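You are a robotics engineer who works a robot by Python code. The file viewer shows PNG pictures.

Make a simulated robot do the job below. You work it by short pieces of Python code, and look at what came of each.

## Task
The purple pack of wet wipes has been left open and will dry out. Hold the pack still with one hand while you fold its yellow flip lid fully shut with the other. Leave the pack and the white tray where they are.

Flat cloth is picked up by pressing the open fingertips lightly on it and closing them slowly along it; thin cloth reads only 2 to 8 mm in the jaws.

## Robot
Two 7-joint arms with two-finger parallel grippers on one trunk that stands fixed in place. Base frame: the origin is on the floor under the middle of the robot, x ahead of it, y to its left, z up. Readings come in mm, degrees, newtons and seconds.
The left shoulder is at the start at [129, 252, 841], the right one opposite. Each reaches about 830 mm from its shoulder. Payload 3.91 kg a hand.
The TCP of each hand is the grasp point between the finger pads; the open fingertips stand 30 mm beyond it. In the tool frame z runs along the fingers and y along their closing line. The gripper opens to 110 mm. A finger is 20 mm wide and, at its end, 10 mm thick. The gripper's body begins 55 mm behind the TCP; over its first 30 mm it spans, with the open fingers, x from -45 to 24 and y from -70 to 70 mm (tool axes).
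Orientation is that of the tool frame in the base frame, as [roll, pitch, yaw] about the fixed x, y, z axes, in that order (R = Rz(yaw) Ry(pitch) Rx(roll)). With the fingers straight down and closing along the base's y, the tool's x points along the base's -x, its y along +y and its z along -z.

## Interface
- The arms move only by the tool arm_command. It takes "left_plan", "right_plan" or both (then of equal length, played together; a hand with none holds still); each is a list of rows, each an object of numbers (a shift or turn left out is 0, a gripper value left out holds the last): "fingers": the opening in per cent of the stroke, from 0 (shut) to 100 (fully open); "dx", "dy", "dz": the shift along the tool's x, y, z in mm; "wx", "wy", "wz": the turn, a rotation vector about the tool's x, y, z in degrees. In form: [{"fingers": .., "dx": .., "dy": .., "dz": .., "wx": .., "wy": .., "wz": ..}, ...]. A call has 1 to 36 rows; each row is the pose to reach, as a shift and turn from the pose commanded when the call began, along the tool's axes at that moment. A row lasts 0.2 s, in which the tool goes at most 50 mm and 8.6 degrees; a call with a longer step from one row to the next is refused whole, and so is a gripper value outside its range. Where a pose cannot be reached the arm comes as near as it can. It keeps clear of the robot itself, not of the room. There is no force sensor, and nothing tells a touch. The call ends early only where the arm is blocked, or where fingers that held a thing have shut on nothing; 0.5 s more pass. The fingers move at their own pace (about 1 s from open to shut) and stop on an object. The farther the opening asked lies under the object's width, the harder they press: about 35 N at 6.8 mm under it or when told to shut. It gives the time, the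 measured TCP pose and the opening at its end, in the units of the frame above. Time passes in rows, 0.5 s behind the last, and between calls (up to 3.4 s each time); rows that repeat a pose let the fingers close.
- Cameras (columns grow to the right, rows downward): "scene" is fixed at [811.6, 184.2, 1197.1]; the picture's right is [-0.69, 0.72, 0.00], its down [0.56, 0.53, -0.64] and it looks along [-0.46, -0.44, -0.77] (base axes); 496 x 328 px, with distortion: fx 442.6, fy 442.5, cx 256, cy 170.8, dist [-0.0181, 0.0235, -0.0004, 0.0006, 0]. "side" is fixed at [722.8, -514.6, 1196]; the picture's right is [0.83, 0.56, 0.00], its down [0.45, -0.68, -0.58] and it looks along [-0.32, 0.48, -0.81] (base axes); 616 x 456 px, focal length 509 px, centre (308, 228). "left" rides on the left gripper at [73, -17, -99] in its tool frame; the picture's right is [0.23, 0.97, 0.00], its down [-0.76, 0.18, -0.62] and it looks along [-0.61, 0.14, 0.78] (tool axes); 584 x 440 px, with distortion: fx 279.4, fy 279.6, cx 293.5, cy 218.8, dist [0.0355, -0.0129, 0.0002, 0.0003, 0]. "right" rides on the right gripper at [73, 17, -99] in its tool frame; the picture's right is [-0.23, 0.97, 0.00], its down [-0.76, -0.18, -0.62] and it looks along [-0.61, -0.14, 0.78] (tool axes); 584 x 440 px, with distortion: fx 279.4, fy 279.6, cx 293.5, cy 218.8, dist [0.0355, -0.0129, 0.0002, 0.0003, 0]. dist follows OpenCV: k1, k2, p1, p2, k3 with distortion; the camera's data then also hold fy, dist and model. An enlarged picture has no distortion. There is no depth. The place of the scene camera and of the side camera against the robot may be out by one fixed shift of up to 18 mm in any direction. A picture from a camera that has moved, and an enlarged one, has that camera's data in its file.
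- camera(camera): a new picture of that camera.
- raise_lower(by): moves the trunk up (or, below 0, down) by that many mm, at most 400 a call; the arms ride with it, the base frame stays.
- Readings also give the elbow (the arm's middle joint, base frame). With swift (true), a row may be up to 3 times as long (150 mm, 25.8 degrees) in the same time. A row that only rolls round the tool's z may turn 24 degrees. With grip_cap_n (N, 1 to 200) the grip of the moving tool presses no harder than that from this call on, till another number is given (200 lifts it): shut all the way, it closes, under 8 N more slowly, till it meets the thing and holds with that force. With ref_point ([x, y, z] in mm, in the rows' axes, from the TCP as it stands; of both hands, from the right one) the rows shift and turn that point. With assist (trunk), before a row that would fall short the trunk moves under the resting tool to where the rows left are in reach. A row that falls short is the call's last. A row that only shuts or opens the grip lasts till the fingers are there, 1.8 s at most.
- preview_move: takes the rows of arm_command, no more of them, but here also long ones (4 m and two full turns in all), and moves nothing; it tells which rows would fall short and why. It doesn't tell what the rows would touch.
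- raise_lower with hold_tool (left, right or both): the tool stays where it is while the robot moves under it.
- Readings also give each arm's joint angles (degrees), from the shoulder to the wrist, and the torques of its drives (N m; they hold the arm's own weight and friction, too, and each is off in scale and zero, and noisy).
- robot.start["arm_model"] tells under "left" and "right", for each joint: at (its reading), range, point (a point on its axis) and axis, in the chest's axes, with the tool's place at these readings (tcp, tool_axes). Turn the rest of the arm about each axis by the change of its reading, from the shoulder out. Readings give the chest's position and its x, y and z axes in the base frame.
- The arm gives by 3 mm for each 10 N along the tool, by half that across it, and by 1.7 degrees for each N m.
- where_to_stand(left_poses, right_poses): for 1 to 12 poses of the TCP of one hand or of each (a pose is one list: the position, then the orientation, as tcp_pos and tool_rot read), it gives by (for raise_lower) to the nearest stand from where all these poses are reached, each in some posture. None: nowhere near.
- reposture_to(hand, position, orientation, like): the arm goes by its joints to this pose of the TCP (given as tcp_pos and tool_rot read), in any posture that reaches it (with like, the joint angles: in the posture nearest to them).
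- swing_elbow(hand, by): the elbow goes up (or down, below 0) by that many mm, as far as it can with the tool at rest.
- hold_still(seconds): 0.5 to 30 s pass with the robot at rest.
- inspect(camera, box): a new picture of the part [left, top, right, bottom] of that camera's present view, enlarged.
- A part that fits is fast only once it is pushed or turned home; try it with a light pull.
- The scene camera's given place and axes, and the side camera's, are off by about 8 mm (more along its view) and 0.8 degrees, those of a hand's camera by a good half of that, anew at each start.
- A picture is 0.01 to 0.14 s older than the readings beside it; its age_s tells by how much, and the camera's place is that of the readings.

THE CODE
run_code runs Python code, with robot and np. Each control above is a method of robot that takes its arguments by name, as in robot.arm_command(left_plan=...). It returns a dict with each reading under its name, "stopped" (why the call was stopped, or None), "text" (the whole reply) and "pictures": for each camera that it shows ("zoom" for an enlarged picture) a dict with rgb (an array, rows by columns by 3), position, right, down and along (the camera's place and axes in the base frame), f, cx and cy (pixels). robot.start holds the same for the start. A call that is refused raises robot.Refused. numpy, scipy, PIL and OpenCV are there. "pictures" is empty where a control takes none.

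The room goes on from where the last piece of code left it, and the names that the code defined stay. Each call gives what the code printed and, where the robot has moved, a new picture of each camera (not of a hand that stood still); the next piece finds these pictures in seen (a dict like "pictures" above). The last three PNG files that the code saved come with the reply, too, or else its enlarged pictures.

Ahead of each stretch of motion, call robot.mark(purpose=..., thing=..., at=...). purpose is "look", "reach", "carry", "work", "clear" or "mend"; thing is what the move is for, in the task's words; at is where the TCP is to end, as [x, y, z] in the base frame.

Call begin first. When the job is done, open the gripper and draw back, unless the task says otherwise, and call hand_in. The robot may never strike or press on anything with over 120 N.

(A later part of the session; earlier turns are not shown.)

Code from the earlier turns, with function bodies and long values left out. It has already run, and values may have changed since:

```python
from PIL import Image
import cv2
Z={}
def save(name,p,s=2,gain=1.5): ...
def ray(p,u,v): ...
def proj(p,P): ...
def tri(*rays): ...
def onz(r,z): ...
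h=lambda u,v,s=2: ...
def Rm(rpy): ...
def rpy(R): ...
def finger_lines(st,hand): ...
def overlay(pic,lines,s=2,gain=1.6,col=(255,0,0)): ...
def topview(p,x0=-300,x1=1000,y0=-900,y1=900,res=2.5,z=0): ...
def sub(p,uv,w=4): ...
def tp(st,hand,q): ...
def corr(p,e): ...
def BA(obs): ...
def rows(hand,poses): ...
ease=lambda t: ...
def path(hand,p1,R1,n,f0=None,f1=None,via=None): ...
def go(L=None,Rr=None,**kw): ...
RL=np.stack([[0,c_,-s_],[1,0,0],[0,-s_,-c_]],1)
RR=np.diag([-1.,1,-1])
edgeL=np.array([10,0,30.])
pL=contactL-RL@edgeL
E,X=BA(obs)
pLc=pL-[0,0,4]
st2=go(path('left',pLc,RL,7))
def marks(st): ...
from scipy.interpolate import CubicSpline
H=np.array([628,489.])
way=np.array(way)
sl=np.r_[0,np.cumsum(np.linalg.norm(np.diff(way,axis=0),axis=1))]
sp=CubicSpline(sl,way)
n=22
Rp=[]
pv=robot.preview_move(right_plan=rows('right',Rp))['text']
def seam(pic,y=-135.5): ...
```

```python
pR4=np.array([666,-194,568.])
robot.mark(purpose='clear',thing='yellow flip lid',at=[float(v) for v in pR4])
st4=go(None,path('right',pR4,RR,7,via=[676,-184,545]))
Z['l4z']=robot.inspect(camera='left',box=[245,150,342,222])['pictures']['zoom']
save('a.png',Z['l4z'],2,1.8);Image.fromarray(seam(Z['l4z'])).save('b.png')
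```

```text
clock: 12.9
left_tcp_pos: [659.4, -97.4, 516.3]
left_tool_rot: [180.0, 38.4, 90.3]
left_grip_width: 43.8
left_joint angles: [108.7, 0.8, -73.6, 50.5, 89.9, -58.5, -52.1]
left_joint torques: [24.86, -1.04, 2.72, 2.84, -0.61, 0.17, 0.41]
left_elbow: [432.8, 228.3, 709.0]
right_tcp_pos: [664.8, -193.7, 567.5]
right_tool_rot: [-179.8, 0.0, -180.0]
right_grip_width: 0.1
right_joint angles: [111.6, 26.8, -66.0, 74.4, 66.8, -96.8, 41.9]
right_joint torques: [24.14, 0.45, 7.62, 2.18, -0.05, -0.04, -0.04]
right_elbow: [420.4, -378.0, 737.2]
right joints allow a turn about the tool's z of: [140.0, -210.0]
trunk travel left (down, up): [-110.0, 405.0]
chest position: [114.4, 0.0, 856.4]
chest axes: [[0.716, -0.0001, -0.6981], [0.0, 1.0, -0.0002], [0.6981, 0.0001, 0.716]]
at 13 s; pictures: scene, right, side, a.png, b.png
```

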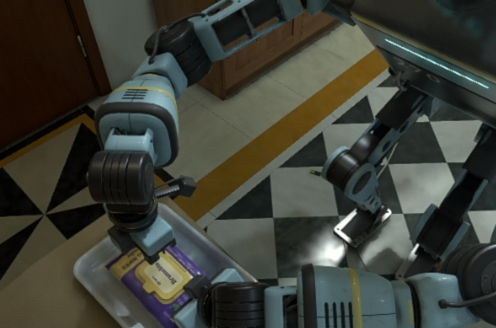

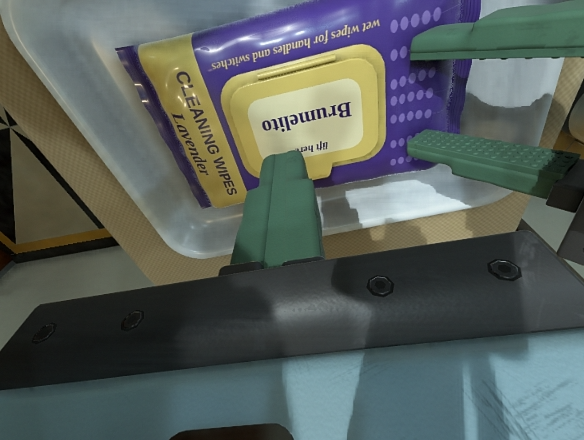

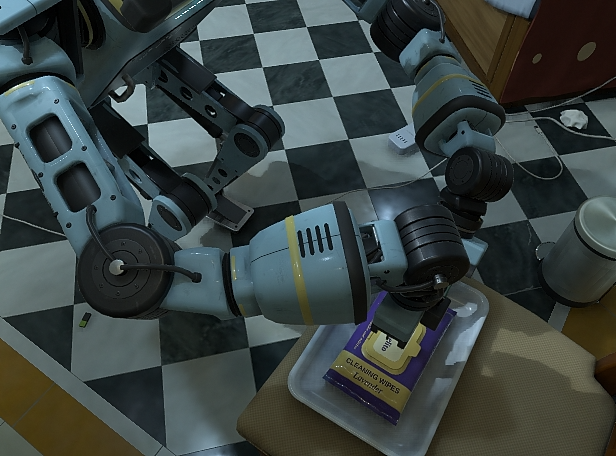

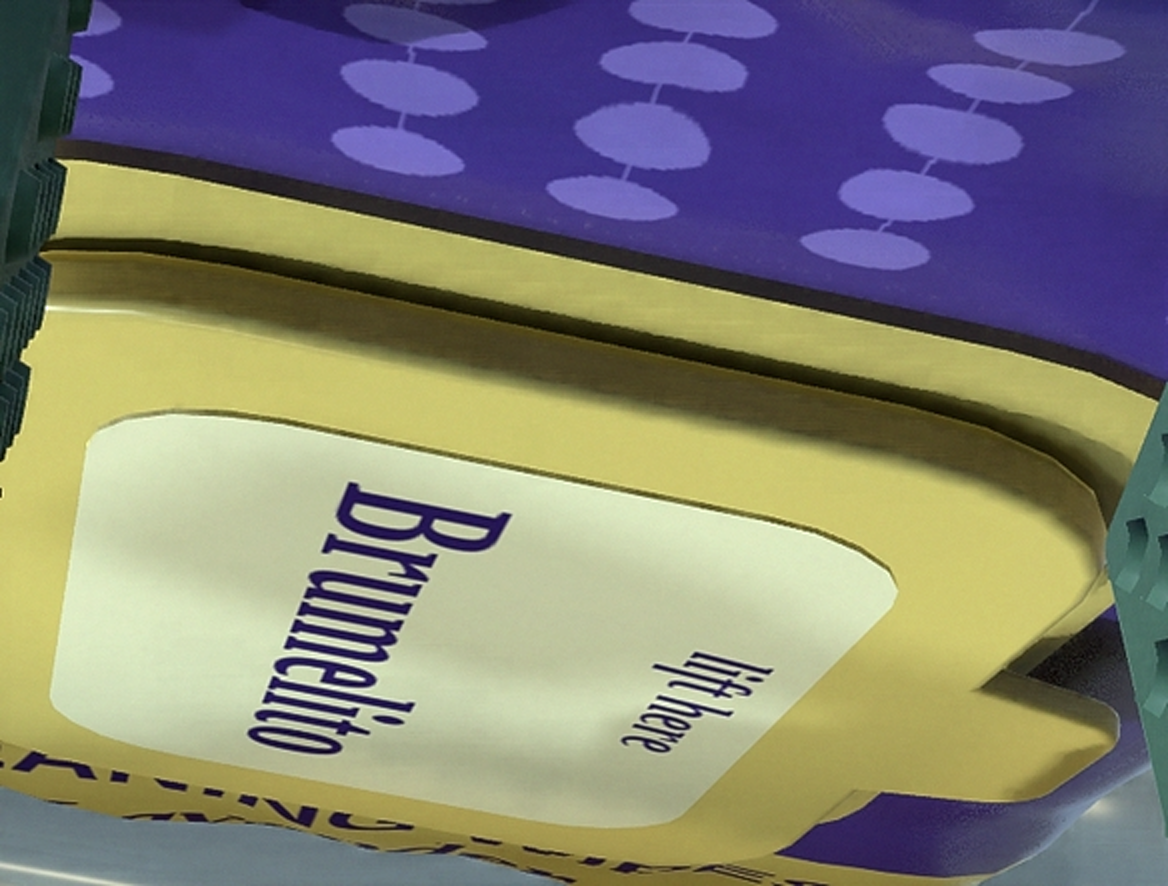

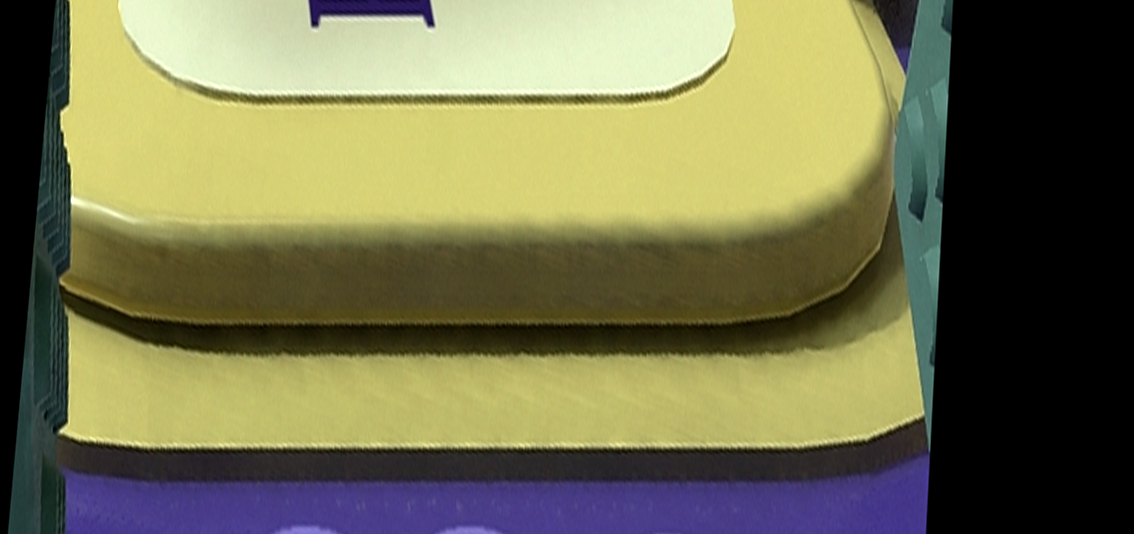

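```python
pL5=np.array([590,0,640.]);pR5=np.array([520,-300,660.]);n=14
Lp=path('left',pL5,RL,n,via=[659,-92,600]);Rp=path('right',pR5,RR,n,via=[630,-230,630])
Lp=[(p,R,40 if i<5 else 100) for i,(p,R,_) in enumerate(Lp)]
Rp=[(p,R,0 if i<4 else 100) for i,(p,R,_) in enumerate(Rp)]
pv=robot.preview_move(left_plan=rows('left',Lp),right_plan=rows('right',Rp))['text'];print(pv)
if 'every row is in reach' in pv:
    robot.mark(purpose='clear',thing='purple pack of wet wipes',at=[float(v) for v in pL5])
    st5=go(Lp,Rp)
    Z['s5']=robot.inspect(camera='side',box=[300,255,480,435])['pictures']['zoom']
    Z['c5']=robot.inspect(camera='scene',box=[125,218,225,310])['pictures']['zoom']
    Image.fromarray(overlay(corr(Z['s5'],E['side']),marks(st5))).save('a.png');save('b.png',Z['c5'],2,1.8)
```

```text
every row is in reach
clock: 16.0
left_tcp_pos: [588.7, 1.8, 640.6]
left_tool_rot: [179.9, 38.0, 89.9]
left_grip_width: 110.1
left_joint angles: [114.2, 26.5, -70.8, 94.0, 90.1, -66.8, -29.2]
left_joint torques: [27.7, -0.26, 6.67, 2.62, 0.0, 0.57, 0.19]
left_elbow: [424.9, 376.6, 745.7]
right_tcp_pos: [520.0, -299.2, 658.7]
right_tool_rot: [-179.8, 0.1, -180.0]
right_grip_width: 109.9
right_joint angles: [111.6, 58.3, -60.5, 115.4, 83.4, -103.8, 53.2]
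right_joint torques: [16.03, 3.47, 8.62, 0.7, 0.08, -0.05, -0.03]
right_elbow: [317.1, -522.0, 779.9]
left joints allow a turn about the tool's z of: [140.0, -200.0]
right joints allow a turn about the tool's z of: [120.0, -220.0]
trunk travel left (down, up): [-110.0, 405.0]
chest position: [114.6, -0.1, 854.3]
chest axes: [[0.7149, 0.0, -0.6992], [0.0, 1.0, 0.0], [0.6992, 0.0, 0.7149]]
at 16 s; pictures: scene, right, left, side, a.png, b.png
```

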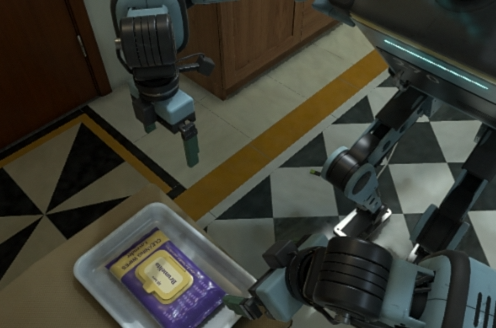

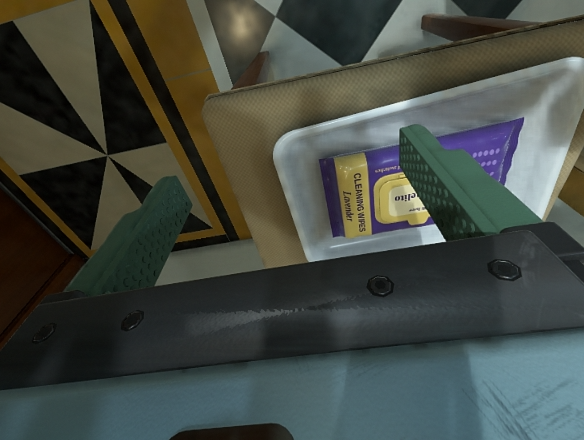

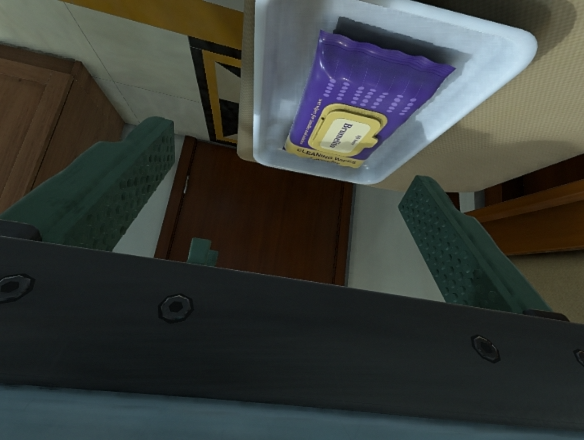

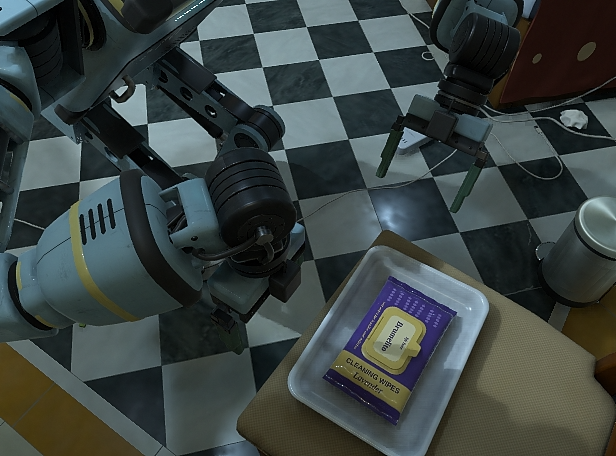

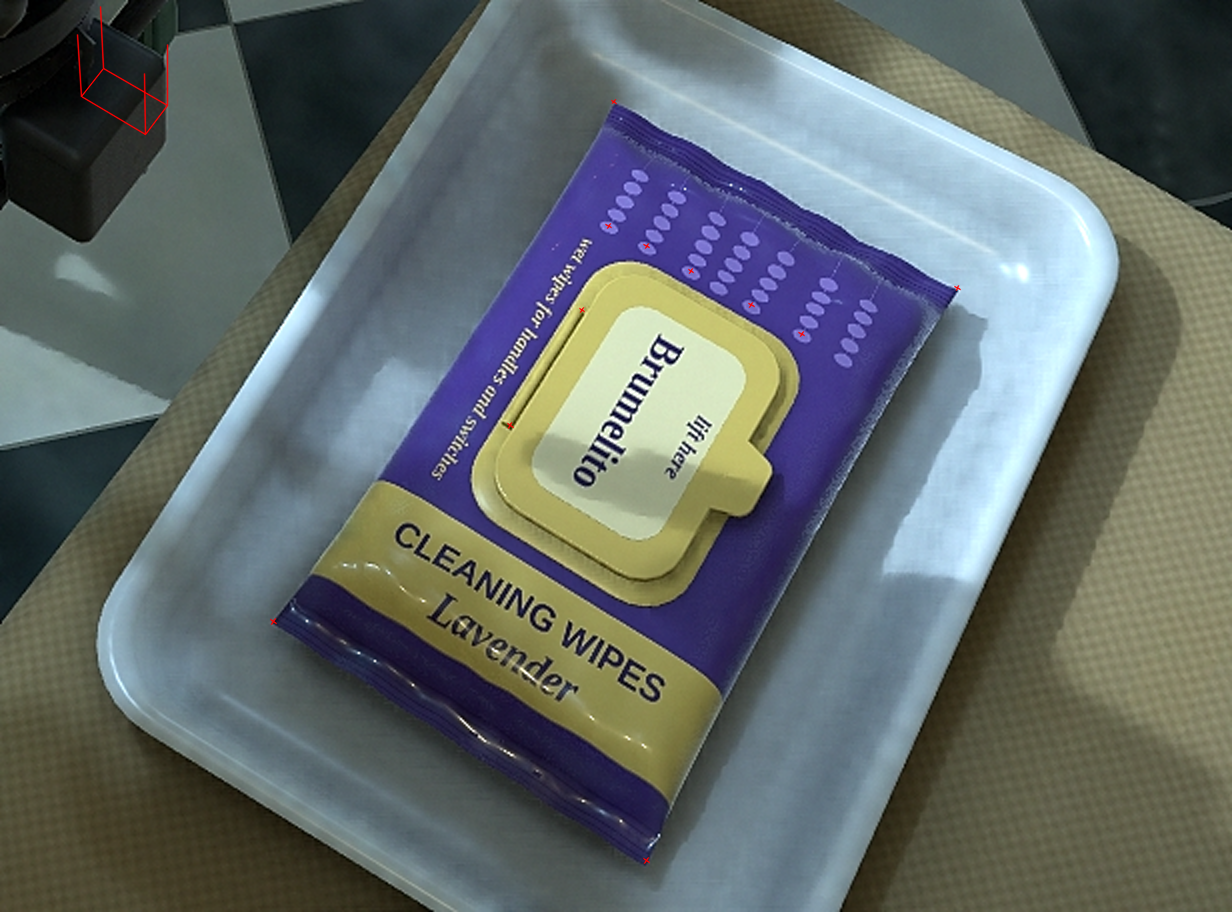

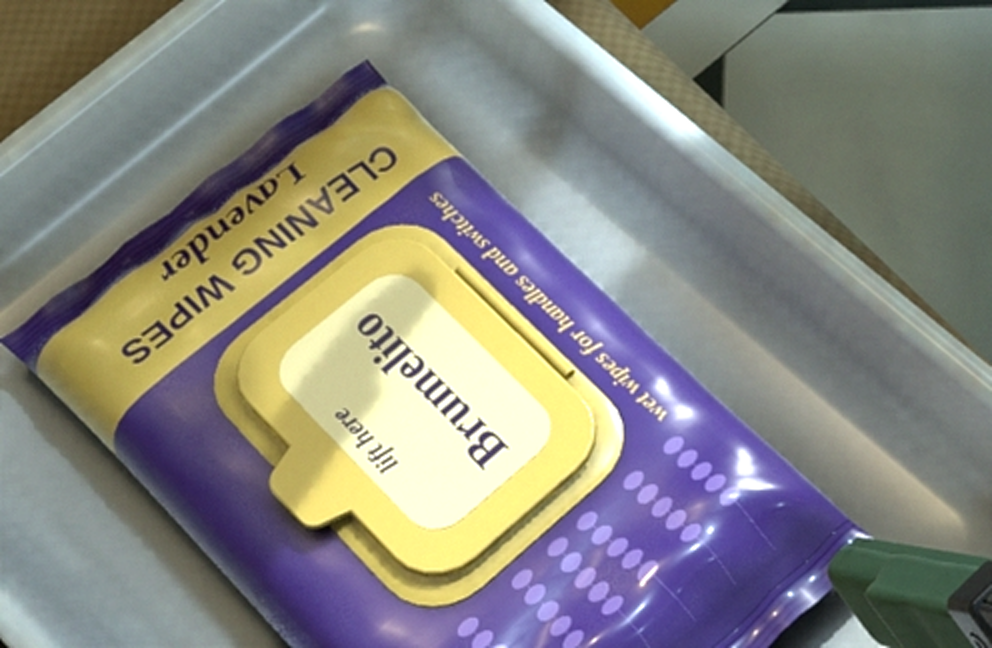

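Request:
hand_in()

```text
Handed in.
```

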